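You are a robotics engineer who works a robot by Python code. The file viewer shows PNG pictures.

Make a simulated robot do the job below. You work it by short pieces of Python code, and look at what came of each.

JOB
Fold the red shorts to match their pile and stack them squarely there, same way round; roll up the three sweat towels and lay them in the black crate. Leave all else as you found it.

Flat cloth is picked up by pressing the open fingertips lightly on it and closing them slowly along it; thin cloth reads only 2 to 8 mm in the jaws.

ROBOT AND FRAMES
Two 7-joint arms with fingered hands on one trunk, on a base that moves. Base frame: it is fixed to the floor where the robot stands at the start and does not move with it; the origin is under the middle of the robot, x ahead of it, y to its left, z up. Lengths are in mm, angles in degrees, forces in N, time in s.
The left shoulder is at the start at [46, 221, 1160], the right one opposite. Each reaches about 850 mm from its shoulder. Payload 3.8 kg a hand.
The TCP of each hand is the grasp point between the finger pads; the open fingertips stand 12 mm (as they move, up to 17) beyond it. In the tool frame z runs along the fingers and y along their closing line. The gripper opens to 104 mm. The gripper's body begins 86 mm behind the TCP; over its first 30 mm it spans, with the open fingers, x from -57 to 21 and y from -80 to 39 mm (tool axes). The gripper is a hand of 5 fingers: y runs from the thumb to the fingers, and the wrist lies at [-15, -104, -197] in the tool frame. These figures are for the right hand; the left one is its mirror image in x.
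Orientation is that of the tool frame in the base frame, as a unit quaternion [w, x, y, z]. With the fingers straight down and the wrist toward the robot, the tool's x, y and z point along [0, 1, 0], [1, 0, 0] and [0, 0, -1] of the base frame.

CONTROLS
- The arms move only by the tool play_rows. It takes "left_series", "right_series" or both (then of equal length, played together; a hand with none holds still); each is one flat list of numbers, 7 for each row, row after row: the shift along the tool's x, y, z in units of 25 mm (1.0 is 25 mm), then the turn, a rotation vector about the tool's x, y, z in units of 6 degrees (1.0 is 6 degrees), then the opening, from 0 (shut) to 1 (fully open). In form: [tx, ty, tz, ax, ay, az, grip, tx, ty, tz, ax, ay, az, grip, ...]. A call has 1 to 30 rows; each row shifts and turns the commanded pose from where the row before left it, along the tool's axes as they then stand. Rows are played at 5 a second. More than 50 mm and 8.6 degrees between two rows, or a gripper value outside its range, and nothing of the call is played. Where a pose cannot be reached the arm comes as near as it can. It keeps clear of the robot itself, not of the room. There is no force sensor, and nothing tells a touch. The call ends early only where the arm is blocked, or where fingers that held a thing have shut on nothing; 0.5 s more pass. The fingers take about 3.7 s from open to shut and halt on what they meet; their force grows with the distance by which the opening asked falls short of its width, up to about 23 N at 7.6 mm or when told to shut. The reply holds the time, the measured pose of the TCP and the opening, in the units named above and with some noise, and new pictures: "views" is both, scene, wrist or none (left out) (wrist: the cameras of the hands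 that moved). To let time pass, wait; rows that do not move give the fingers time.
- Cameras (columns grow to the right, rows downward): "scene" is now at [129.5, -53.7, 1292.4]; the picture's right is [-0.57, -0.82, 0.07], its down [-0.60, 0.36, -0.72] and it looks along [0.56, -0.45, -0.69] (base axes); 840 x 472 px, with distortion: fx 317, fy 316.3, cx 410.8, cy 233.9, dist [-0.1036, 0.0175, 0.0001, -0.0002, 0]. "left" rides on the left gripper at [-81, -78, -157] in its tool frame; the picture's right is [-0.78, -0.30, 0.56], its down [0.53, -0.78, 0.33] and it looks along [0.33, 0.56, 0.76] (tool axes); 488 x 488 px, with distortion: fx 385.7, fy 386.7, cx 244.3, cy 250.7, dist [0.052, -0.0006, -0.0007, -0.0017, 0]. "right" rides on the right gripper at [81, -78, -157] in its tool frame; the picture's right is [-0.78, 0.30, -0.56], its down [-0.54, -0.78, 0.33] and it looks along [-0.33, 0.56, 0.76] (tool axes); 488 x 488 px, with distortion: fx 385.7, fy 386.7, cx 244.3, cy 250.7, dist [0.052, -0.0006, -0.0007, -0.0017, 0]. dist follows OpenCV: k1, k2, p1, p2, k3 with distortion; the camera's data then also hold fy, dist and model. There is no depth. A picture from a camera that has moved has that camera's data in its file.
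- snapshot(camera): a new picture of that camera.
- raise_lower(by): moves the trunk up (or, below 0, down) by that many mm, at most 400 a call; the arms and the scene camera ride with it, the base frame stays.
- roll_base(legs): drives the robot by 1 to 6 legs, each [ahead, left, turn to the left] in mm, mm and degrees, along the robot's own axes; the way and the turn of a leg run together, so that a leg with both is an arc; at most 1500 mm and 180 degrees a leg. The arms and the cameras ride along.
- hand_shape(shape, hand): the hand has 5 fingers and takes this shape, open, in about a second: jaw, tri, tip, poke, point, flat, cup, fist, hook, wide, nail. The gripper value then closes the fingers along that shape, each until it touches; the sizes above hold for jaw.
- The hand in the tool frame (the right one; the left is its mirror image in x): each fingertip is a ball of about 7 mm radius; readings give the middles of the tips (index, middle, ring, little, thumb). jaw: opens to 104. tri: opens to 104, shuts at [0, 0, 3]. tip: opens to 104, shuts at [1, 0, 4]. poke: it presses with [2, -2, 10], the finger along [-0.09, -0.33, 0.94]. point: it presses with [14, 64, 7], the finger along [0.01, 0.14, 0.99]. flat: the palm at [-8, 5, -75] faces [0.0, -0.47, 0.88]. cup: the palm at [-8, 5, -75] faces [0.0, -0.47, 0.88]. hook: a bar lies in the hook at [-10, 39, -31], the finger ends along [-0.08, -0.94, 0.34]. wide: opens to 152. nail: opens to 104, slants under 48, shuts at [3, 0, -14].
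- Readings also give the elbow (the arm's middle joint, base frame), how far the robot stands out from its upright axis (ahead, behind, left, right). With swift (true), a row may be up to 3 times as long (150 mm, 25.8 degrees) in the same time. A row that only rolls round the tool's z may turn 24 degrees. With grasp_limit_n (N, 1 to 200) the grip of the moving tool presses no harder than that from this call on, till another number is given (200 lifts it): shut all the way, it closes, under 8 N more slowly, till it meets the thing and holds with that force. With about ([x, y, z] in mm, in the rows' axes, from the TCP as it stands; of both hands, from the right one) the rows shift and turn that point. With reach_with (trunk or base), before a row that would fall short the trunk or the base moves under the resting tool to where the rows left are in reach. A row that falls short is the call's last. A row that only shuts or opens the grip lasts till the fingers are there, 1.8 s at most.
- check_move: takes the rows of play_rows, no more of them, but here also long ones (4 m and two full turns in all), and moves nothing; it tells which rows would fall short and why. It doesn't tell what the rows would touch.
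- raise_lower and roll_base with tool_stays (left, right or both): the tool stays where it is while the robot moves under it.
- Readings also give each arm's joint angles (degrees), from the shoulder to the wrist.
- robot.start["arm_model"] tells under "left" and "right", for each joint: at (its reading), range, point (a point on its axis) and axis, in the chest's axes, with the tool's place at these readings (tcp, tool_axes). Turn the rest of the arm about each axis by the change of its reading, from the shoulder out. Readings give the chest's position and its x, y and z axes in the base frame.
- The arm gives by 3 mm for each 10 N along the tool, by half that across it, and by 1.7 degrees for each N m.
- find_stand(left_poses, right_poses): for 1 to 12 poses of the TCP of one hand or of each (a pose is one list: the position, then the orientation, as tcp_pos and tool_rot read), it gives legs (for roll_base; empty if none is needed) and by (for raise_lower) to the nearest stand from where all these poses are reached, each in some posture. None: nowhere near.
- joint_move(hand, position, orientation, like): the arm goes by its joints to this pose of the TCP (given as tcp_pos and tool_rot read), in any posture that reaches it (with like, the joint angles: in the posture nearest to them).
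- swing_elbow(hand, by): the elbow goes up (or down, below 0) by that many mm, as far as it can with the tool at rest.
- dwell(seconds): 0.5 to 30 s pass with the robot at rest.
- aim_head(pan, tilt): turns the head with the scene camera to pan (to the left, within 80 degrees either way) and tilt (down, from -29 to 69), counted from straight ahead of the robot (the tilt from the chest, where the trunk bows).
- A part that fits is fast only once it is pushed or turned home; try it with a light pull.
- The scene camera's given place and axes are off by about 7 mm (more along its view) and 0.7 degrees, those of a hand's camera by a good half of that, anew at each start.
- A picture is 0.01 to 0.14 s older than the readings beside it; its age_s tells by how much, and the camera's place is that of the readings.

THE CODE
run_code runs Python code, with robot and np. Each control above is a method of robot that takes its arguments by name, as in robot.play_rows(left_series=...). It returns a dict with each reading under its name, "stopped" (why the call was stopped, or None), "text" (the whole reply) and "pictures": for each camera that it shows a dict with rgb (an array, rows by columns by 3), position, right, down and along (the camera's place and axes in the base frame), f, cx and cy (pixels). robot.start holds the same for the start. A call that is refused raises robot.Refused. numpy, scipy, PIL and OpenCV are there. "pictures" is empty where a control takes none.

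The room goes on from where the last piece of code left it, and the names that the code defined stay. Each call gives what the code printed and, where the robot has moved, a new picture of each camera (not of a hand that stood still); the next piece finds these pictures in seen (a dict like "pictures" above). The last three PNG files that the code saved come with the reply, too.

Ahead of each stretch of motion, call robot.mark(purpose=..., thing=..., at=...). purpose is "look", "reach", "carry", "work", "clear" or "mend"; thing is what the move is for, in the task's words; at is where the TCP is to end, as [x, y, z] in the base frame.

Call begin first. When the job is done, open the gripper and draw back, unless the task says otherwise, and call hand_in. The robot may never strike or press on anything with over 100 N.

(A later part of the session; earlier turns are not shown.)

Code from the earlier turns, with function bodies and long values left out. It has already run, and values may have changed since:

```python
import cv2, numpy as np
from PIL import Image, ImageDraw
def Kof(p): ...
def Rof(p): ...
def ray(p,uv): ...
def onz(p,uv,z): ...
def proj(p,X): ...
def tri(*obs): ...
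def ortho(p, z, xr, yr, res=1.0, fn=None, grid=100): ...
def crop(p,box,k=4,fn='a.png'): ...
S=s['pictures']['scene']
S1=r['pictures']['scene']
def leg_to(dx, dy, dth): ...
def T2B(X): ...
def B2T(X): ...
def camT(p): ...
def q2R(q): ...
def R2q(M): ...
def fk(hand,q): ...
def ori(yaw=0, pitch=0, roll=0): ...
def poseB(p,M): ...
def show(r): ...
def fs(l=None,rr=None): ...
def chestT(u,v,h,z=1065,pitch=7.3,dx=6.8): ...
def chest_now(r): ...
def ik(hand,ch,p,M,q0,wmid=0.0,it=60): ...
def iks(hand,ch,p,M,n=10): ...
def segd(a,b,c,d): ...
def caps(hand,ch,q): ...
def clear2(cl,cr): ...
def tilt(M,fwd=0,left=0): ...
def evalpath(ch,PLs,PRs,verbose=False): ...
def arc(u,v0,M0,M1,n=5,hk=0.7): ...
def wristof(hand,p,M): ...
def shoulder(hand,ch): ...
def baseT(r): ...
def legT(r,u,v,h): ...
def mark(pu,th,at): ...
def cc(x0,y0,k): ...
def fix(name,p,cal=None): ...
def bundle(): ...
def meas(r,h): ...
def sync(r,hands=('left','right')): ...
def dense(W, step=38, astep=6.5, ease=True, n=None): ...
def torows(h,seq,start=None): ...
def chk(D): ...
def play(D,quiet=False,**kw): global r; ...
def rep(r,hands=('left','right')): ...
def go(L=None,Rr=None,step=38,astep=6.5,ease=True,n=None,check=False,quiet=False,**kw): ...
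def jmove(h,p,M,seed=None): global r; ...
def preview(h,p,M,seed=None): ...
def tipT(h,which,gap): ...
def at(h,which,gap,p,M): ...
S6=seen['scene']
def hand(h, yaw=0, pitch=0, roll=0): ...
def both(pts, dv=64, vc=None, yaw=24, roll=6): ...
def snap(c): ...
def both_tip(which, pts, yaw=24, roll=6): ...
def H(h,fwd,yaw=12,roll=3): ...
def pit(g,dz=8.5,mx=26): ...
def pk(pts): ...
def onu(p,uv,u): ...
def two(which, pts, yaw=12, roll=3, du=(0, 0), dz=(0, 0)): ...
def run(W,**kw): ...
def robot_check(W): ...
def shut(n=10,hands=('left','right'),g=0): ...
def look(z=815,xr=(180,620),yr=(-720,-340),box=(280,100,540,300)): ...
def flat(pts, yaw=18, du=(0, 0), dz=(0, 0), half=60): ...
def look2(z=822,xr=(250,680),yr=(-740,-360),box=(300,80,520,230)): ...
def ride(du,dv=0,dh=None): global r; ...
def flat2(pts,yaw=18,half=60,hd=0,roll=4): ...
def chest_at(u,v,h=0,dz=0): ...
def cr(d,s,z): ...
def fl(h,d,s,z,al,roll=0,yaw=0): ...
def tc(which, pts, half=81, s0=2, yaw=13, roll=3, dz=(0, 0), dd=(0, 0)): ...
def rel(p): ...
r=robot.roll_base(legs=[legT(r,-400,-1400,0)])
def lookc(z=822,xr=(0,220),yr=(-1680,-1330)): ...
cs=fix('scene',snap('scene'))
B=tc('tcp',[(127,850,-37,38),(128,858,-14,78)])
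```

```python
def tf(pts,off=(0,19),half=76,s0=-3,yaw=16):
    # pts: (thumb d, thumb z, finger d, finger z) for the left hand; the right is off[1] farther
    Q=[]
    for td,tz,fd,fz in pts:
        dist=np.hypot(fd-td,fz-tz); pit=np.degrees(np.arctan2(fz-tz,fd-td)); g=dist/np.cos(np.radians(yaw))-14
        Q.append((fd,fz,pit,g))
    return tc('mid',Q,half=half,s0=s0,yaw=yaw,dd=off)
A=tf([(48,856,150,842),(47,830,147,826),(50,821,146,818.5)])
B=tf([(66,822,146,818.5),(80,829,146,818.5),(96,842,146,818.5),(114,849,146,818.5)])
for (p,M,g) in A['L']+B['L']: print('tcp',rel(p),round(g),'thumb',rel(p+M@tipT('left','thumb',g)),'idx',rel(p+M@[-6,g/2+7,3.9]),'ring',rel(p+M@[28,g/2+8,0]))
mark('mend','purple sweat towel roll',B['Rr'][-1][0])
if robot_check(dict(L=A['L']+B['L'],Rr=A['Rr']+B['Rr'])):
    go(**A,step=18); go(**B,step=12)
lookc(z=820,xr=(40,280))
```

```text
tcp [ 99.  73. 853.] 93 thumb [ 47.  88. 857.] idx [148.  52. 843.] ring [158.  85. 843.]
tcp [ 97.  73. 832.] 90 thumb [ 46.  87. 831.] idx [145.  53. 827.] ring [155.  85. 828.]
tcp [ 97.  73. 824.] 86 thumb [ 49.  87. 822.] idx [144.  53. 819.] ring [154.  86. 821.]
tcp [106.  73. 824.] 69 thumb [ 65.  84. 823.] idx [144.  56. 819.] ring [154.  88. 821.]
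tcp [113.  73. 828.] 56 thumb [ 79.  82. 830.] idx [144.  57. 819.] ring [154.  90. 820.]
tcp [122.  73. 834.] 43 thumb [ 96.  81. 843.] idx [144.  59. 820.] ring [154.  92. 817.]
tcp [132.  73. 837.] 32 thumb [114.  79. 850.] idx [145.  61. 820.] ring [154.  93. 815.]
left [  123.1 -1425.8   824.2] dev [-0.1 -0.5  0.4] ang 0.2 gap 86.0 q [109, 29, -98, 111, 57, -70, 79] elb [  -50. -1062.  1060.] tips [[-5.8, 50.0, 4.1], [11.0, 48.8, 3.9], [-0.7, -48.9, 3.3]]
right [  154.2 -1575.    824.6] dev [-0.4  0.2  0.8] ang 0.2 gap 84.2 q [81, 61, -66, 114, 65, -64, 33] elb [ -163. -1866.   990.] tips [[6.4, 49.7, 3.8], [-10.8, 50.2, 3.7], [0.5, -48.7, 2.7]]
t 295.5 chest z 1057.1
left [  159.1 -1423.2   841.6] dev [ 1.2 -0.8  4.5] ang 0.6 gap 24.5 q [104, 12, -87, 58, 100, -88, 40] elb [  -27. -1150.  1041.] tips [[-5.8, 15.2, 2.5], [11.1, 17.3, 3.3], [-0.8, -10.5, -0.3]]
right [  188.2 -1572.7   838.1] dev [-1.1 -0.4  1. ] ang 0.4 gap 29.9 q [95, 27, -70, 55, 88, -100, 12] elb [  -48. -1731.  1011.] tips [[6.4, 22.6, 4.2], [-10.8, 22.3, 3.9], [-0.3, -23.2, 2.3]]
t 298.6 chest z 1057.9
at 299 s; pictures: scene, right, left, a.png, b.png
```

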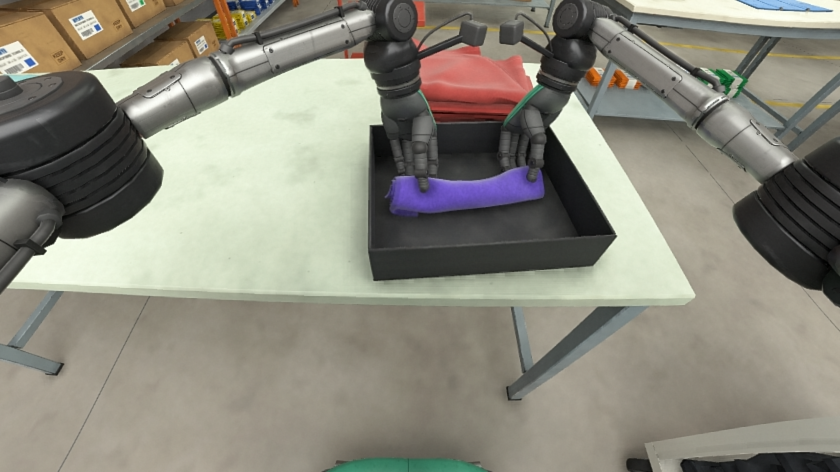

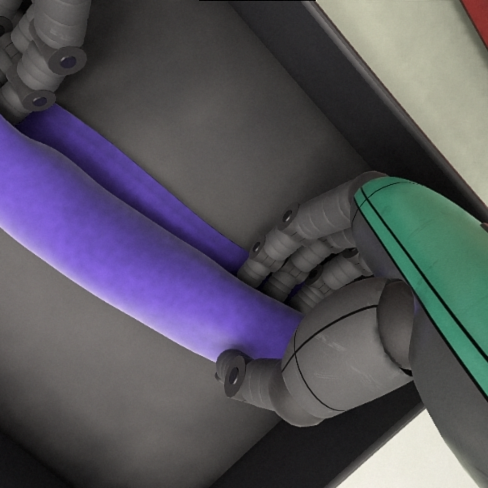

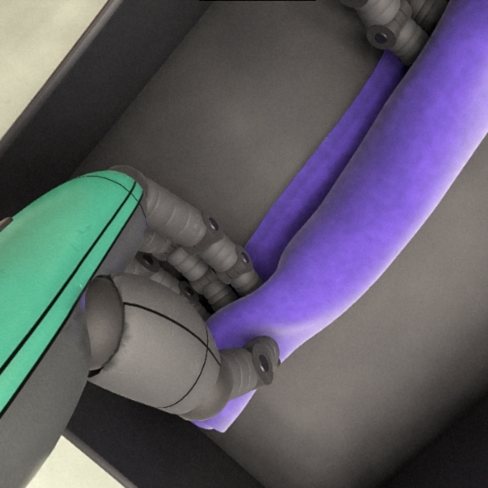

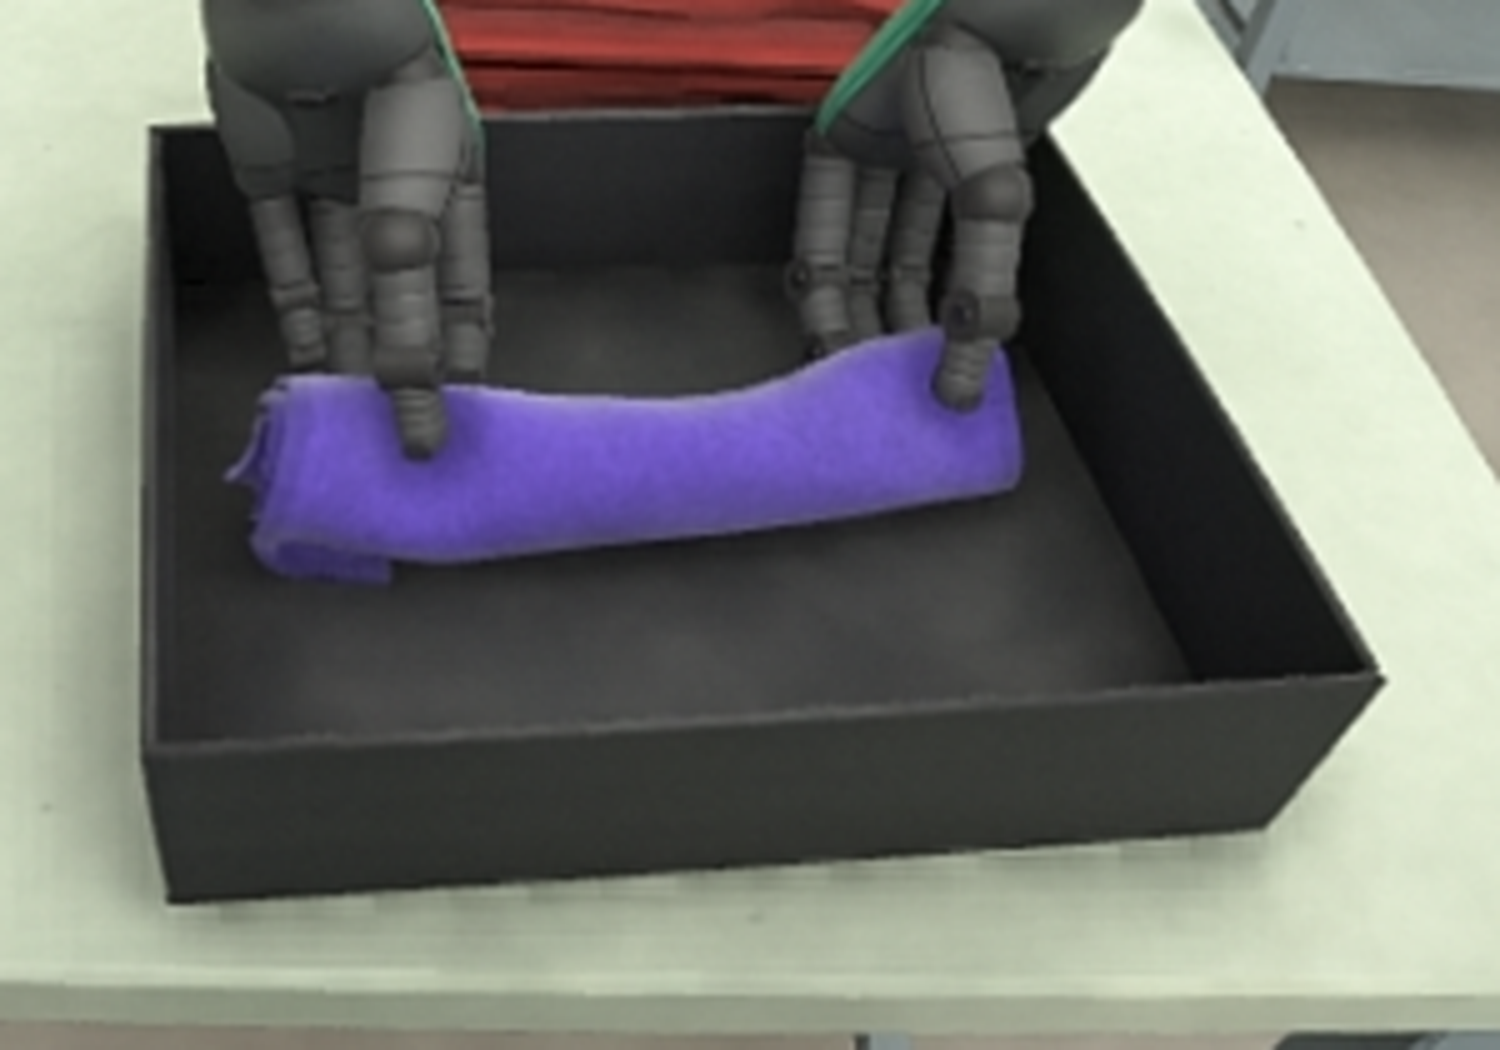

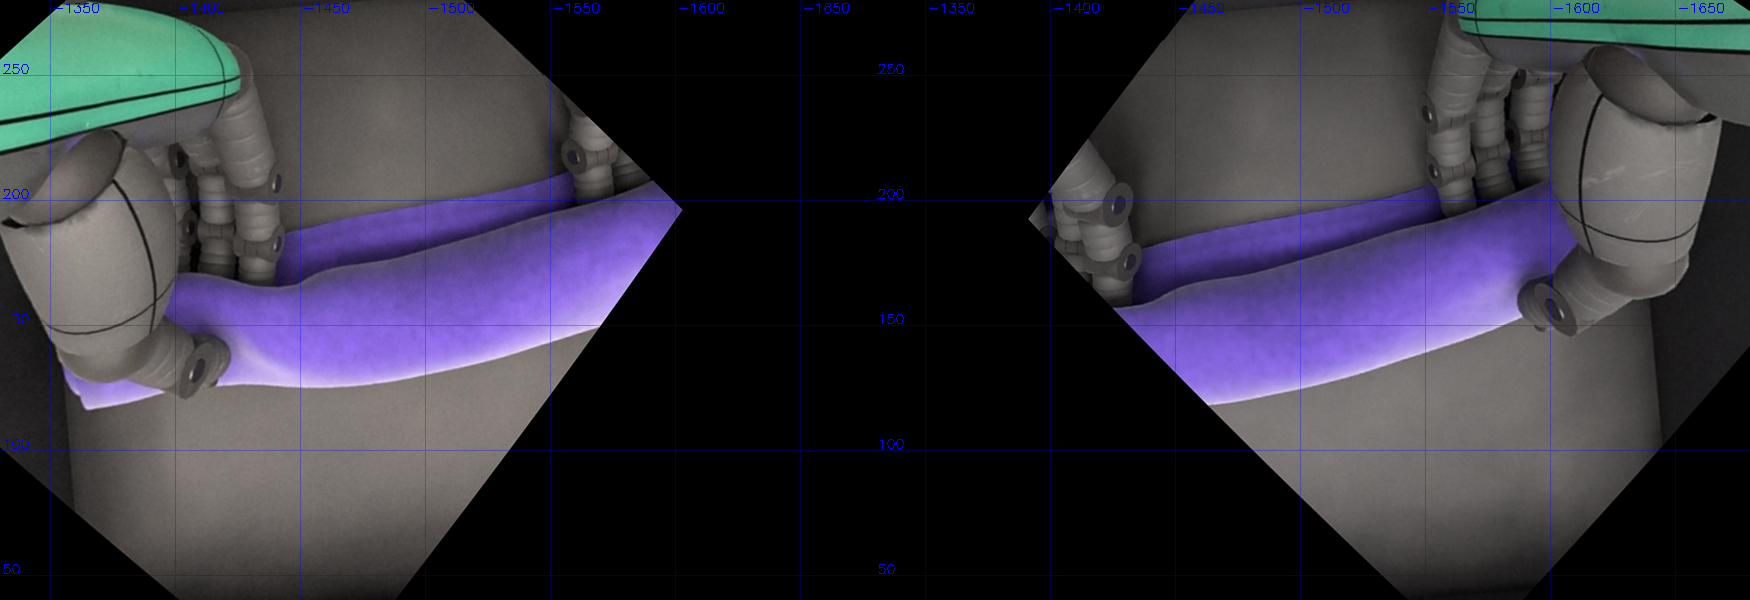

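```python
A1=tf([(116,848,140,822)],off=(0,17)); A2=tf([(44,847,66,821.5)],off=(0,2))
B=tf([(56,848,86,823),(70,846,112,827),(84,840,136,831),(92,834,150,836)],off=(0,2))
W=dict(L=A1['L']+A2['L'],Rr=A1['Rr']+A2['Rr'])
for (p,M,g) in W['L']+B['L']: print('tcp',rel(p),round(g),'thumb',rel(p+M@tipT('left','thumb',g)),'idx',rel(p+M@[-6,g/2+7,3.9]),'ring',rel(p+M@[28,g/2+8,0]))
mark('mend','purple sweat towel roll',B['Rr'][-1][0])
if robot_check(dict(L=W['L']+B['L'],Rr=W['Rr']+B['Rr'])):
    go(**W,step=18); go(**B,step=12)
lookc(z=820,xr=(20,260))
```

```text
tcp [131.  73. 838.] 23 thumb [116.  78. 849.] idx [139.  62. 824.] ring [147.  95. 818.]
tcp [ 58.  73. 837.] 21 thumb [ 44.  78. 848.] idx [ 65.  62. 824.] ring [ 73.  95. 817.]
tcp [ 73.  73. 839.] 27 thumb [ 56.  78. 849.] idx [ 84.  61. 825.] ring [ 94.  94. 820.]
tcp [ 92.  73. 840.] 34 thumb [ 70.  79. 847.] idx [110.  60. 828.] ring [120.  93. 826.]
tcp [110.  73. 840.] 41 thumb [ 83.  80. 841.] idx [134.  59. 832.] ring [144.  92. 832.]
tcp [120.  73. 839.] 46 thumb [ 91.  81. 835.] idx [148.  59. 836.] ring [158.  91. 839.]
left [   82.5 -1428.3   837.8] dev [-1.   0.2  0.4] ang 0.3 gap 21.2 q [102, 20, -87, 78, 104, -87, 53] elb [  -35. -1107.  1034.] tips [[-6.1, 18.3, 4.3], [11.0, 17.3, 3.9], [0.7, -19.4, 3.0]]
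right [   97.6 -1579.6   838.5] dev [-0.3  0.2  1.1] ang 0.5 gap 20.9 q [89, 42, -68, 82, 94, -104, 26] elb [  -89. -1797.   993.] tips [[5.7, 17.3, 4.3], [-10.7, 16.5, 3.7], [0.1, -19.3, 3.3]]
t 301.5 chest z 1058.1
left [  145.4 -1423.6   840.4] dev [-0.4 -0.2  1.4] ang 0.2 gap 45.0 q [110, 29, -98, 108, 55, -70, 78] elb [  -49. -1065.  1068.] tips [[-5.2, 29.4, 4.2], [11.6, 30.0, 4.0], [0.3, -30.3, 2.7]]
right [  159.5 -1574.6   840.3] dev [-0.8  0.1  1.3] ang 0.2 gap 46.4 q [80, 62, -64, 116, 63, -63, 34] elb [ -166. -1868.   992.] tips [[6.5, 29.8, 3.6], [-11.2, 30.3, 3.7], [0.2, -32.5, 3.0]]
t 304.0 chest z 1057.9
at 304 s; pictures: scene, right, left, a.png, b.png
```

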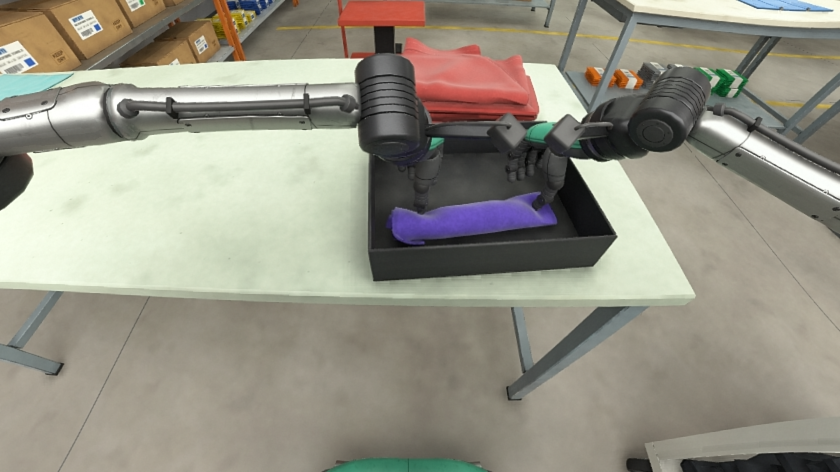

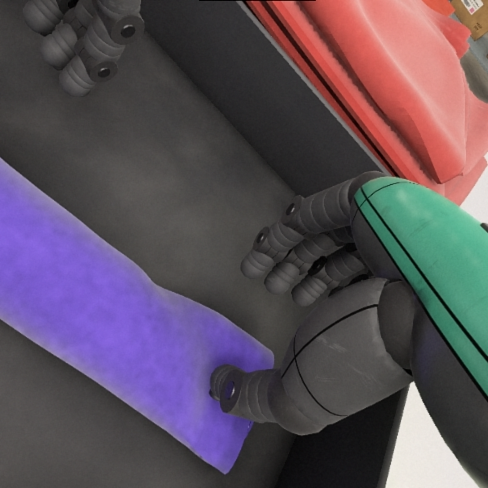

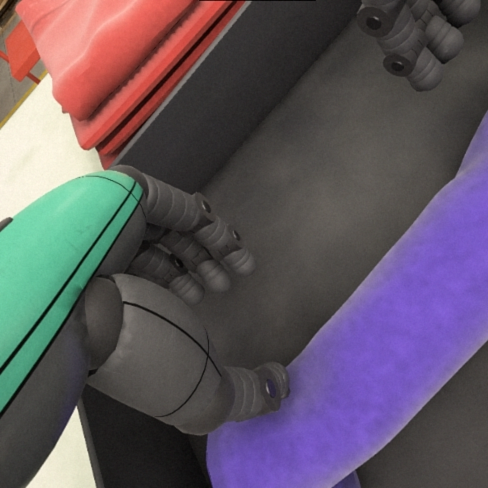

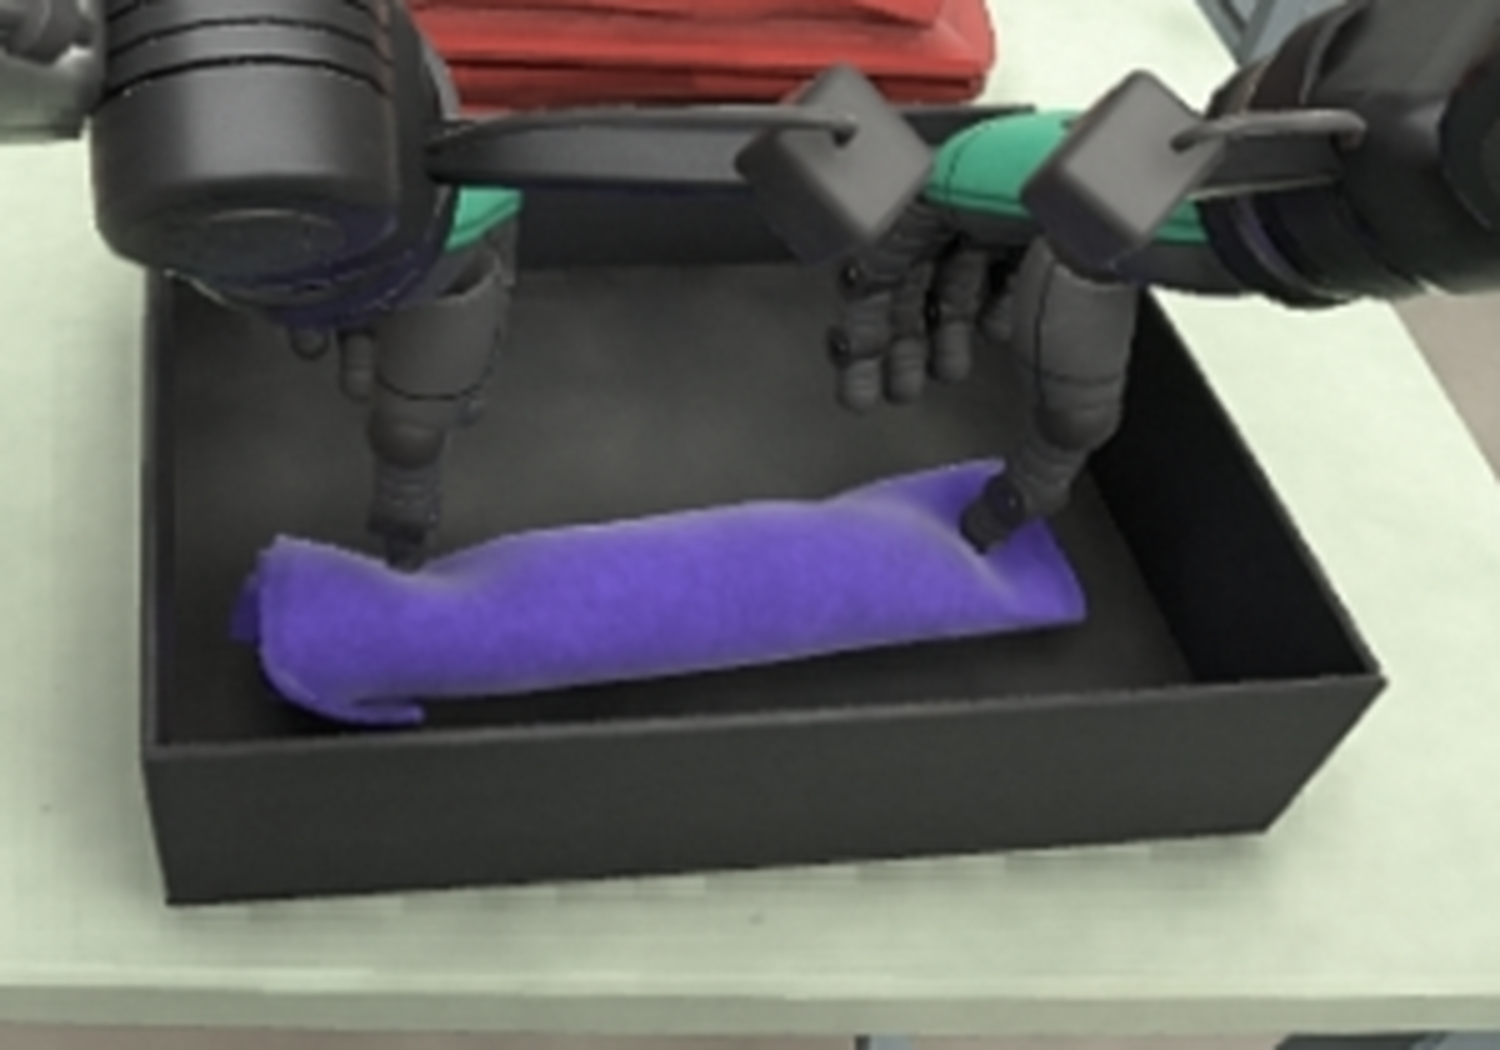

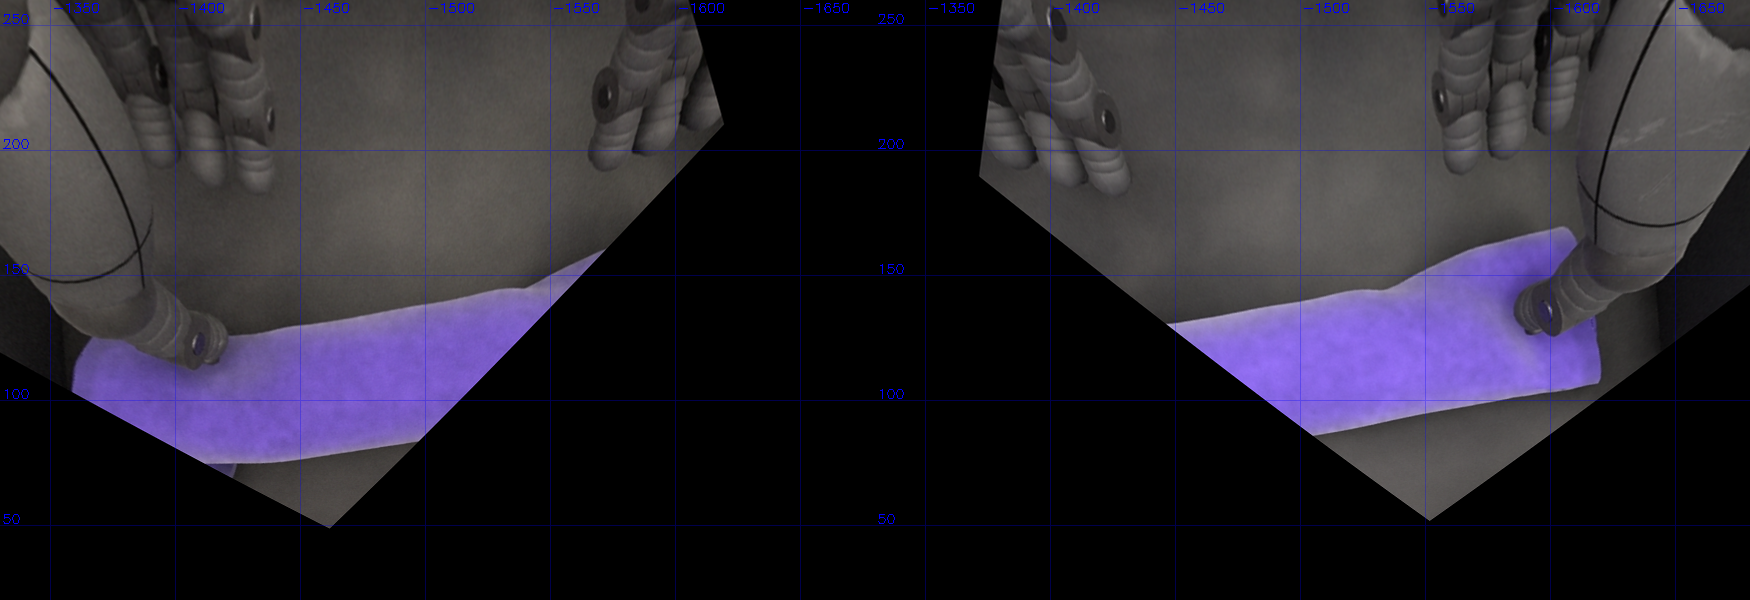

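```python
B=tf([(70,834,129,833),(48,834.5,107,830)],off=(0,0)); B['Rr']=tf([(66,834,125,833),(38,834.5,97,830)],off=(0,0))['Rr']
C=tf([(50,852,110,848),(60,885,122,880)],off=(0,-6))
mark('mend','purple sweat towel roll',B['Rr'][-1][0])
if robot_check(dict(L=B['L']+C['L'],Rr=B['Rr']+C['Rr'])):
    go(**B,step=15); mark('clear','purple sweat towel roll',C['Rr'][-1][0]); go(**C,step=15)
lookc(z=822,xr=(0,240))
```

```text
left [  102.9 -1427.7   836.8] dev [-0.1 -0.8  0.5] ang 0.3 gap 47.5 q [111, 30, -97, 113, 61, -72, 80] elb [  -51. -1061.  1070.] tips [[-6.2, 31.1, 3.6], [11.6, 30.0, 4.0], [-0.3, -31.5, 1.9]]
right [  105.  -1579.    836.8] dev [-0.4  0.2  0.5] ang 0.4 gap 47.9 q [79, 67, -63, 123, 68, -68, 36] elb [ -189. -1882.   999.] tips [[5.6, 31.0, 3.9], [-11.0, 31.0, 4.0], [0.2, -32.5, 3.0]]
t 305.6 chest z 1057.7
left [  116.5 -1426.4   887.6] dev [ 0.1 -0.6  1. ] ang 0.4 gap 49.7 q [115, 29, -93, 109, 69, -75, 74] elb [  -53. -1064.  1091.] tips [[-6.0, 32.3, 4.3], [10.7, 32.3, 5.0], [0.9, -33.5, 2.8]]
right [  122.3 -1577.7   886.5] dev [-0.5  0.1 -0.1] ang 0.2 gap 50.0 q [87, 64, -62, 118, 74, -74, 34] elb [ -169. -1873.  1012.] tips [[6.1, 32.3, 3.2], [-11.9, 32.2, 4.7], [0.3, -32.8, 2.7]]
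t 307.3 chest z 1057.2
at 307 s; pictures: scene, right, left, a.png, b.png
```

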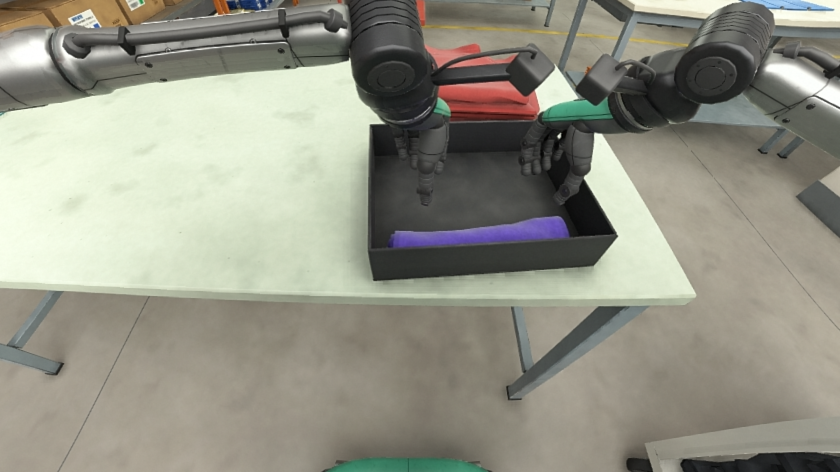

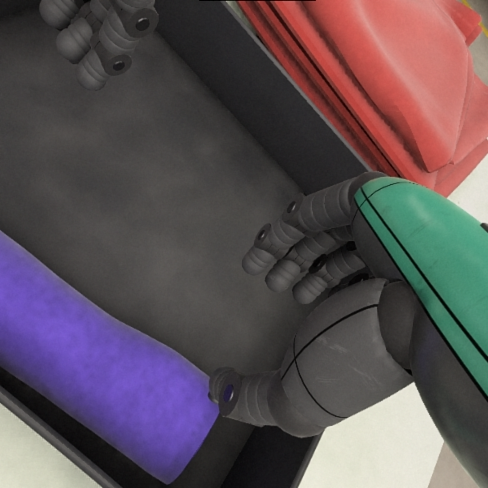

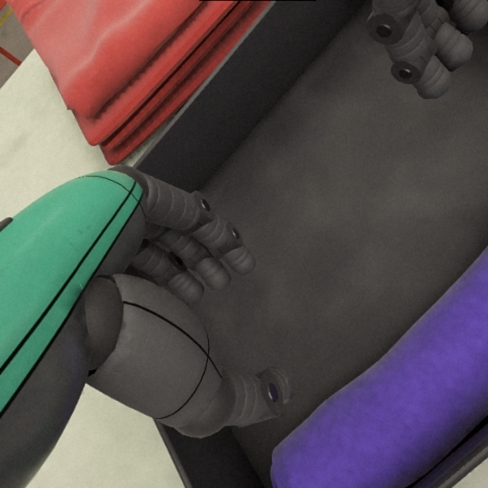

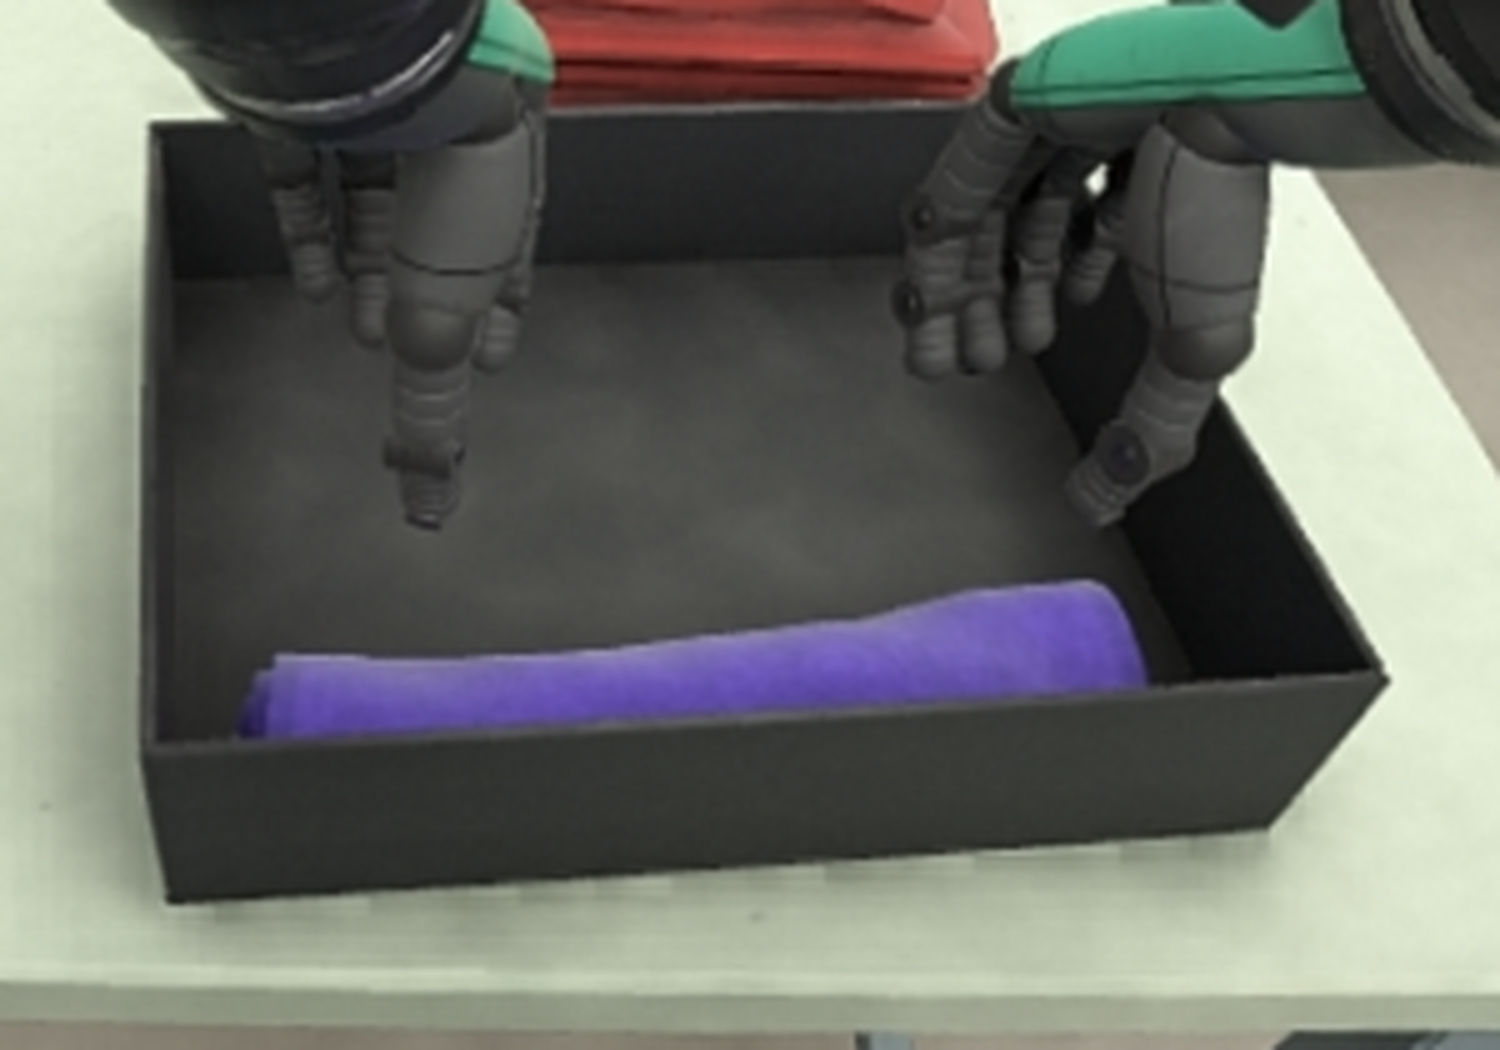

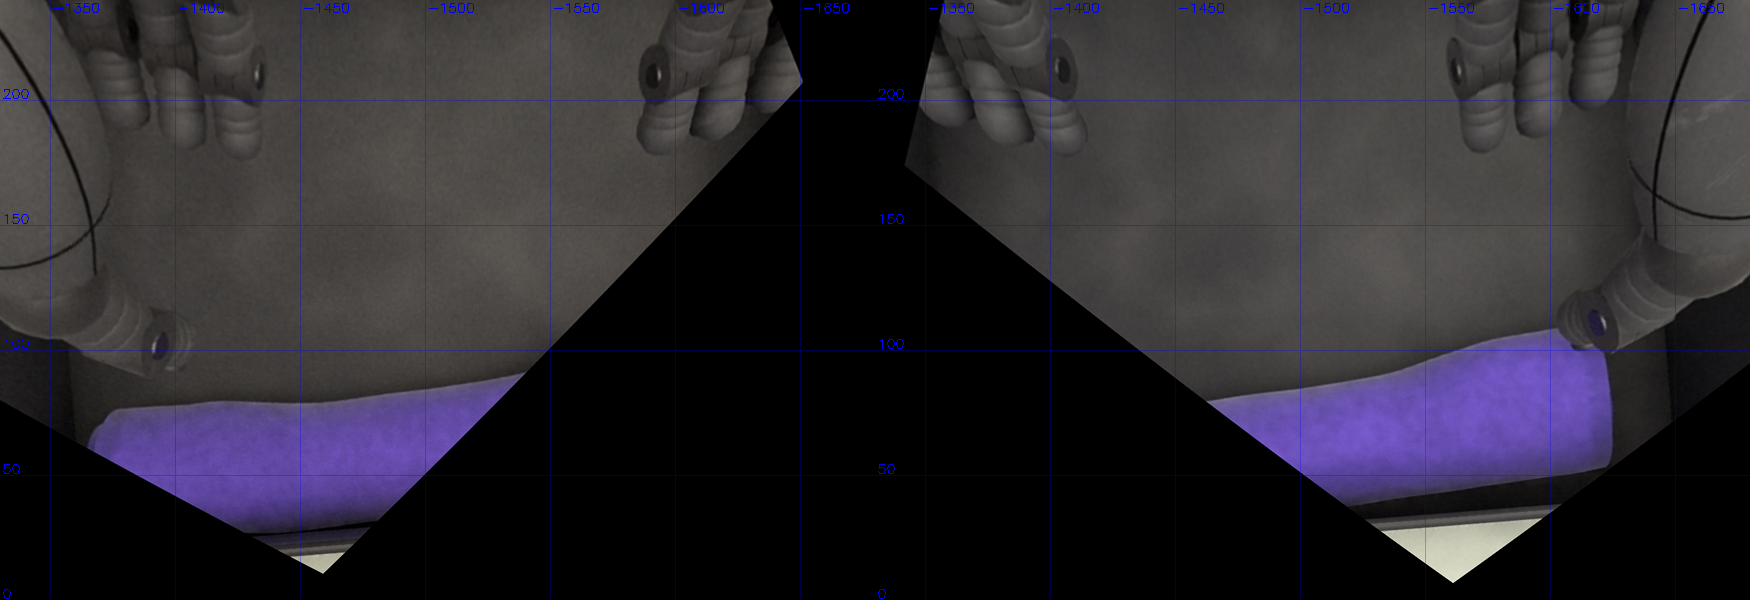

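```python
c0=fix('scene',S)
for uv in [(108,428),(213,335),(383,415),(268,325),(0,452),(60,471)]: print(uv,onz(c0,uv,0).round())
c6=fix('scene',S6)
for uv in [(140,345),(75,330),(0,330)]: print(uv,onz(c6,uv,0).round())
crop(S,(325,165,485,255),9,'a.png'); crop(S1,(60,245,250,340),8,'b.png')
```

```text
(108, 428) [832. 595.   0.]
(213, 335) [839. 128.   0.]
(383, 415) [ 46. -34.   0.]
(268, 325) [683. -48.   0.]
(0, 452) [1052.  841.    0.]
(60, 471) [827. 753.   0.]
(140, 345) [-260.  362.    0.]
(75, 330) [-408.  805.    0.]
(0, 330) [-649. 1277.    0.]
at 307 s; pictures: a.png, b.png
```

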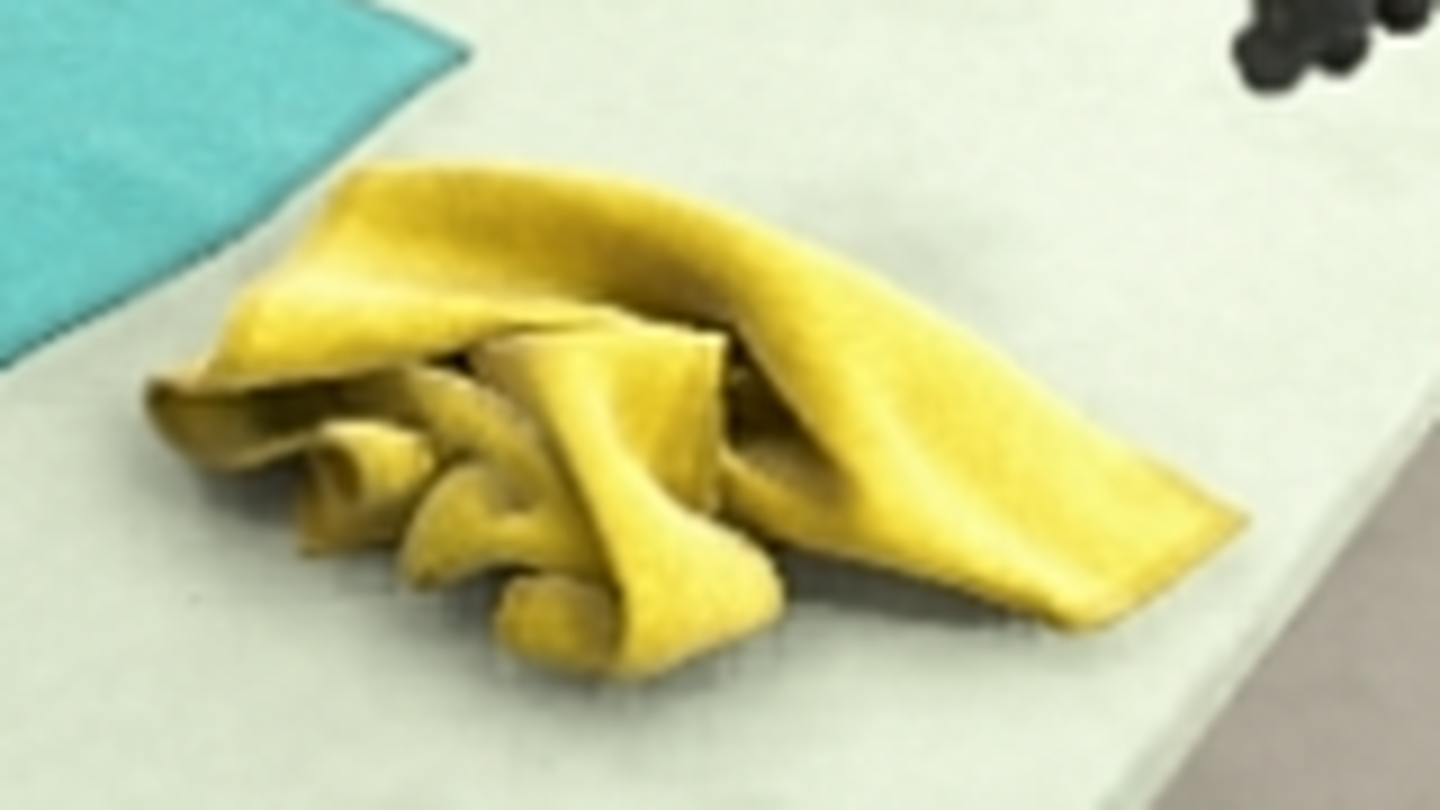

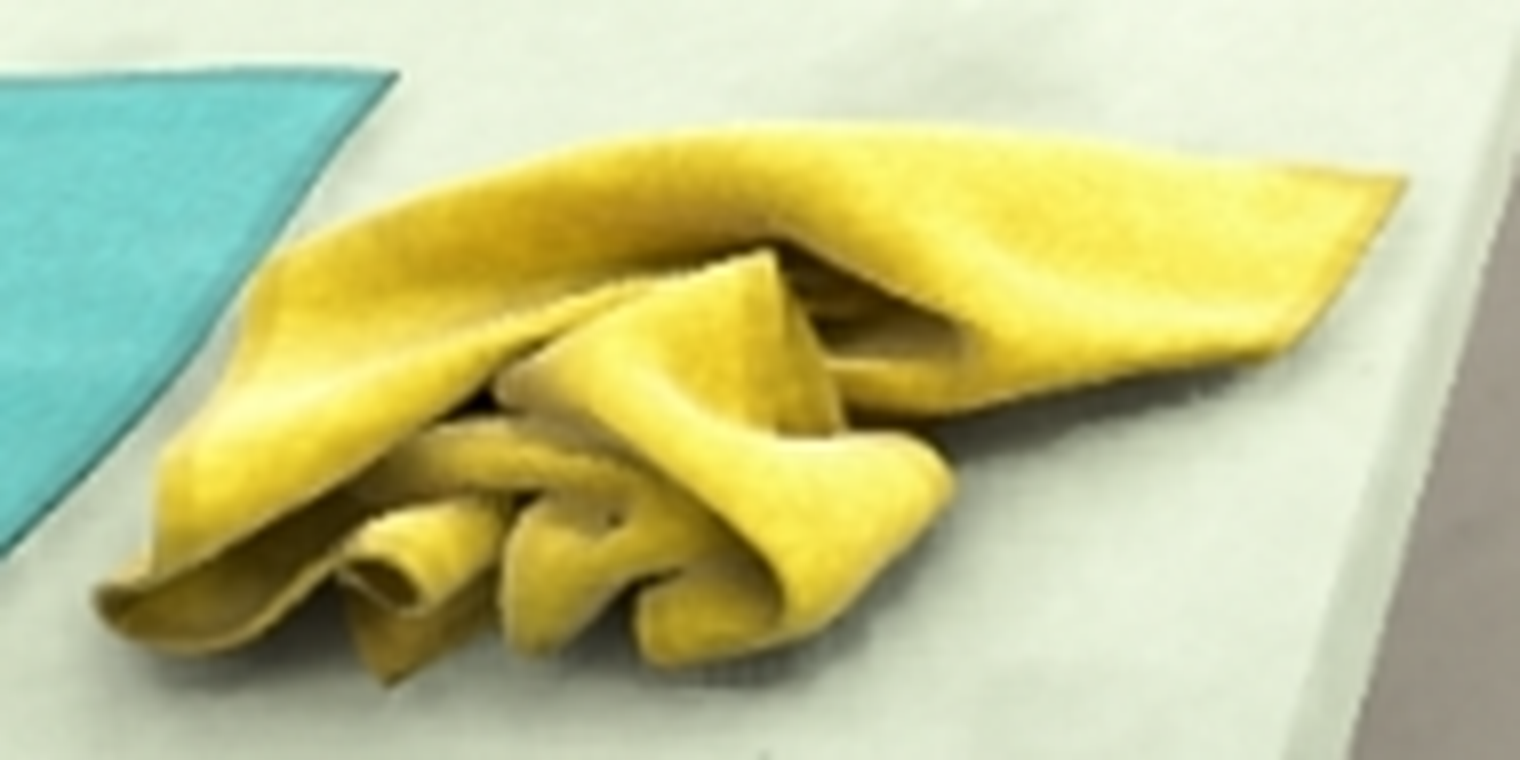

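```python
b=baseT(r)
W=dict(L=[(np.array([b[0]+505,-1410,935.]),H('left',0),50),(np.array([b[0]+450,b[1]+110,975.]),H('left',0,0,3),50)],Rr=[(np.array([b[0]+520,-1578,935.]),H('right',0),50),(np.array([b[0]+520,b[1]-130,975.]),H('right',0,20,3),50)])
mark('reach','yellow sweat towel',[130,-290,900])
run(W)
r=robot.roll_base(legs=[legT(r,-370,-580,32)]); sync(r); show(r)
S_=snap('scene'); Image.fromarray(S_['rgb']).resize((1680,944),Image.LANCZOS).save('a.png')
Lp=snap('left'); Rp=snap('right')
Image.fromarray(np.hstack([ortho(fix(n,p),808,(-30,380),(-400,-40),0.6,None,50) for n,p in (('left',Lp),('scene',S_),('right',Rp))])).save('b.png')
```

```text
left [   45.  -1291.6   975.9] dev [-0.2 -0.3  0.9] ang 0.4 gap 49.7 q [126, 56, -85, 134, 78, -88, 79] elb [-146. -953. 1116.] tips [[-6.0, 32.3, 4.3], [10.7, 32.3, 5.0], [0.9, -33.5, 2.8]]
right [  114.5 -1532.    975.4] dev [-0.7 -0.7  0.4] ang 0.3 gap 50.0 q [96, 55, -58, 119, 75, -85, 42] elb [ -129. -1848.  1033.] tips [[6.1, 32.3, 3.2], [-11.9, 32.2, 4.7], [0.3, -32.8, 2.7]]
t 309.1 chest z 1057.4
left [ -40.8 -256.1  974.9] gap 49.7 z [  2.9  -4.3 -99.9] y [85.1 52.5  0.2] q [126.1, 56.4, -85.1, 133.9, 78.0, -87.5, 78.6] elb [-381.7  -72.  1116.1]
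right [ 144.4 -422.6  975.1] gap 50.0 z [ -4.3   3.  -99.9] y [61.9 78.5 -0.3] q [96.1, 54.9, -57.5, 119.3, 74.8, -84.9, 41.7] elb [ 104.7 -821.2 1033. ]
base [-358.4 -588.7] 32.0 chest [-323.7 -561.2 1057.3] pitch 15.3 trunk [-137.0, 319.0] t 313.3 stopped None
at 313 s; pictures: scene, right, left, a.png, b.png
```

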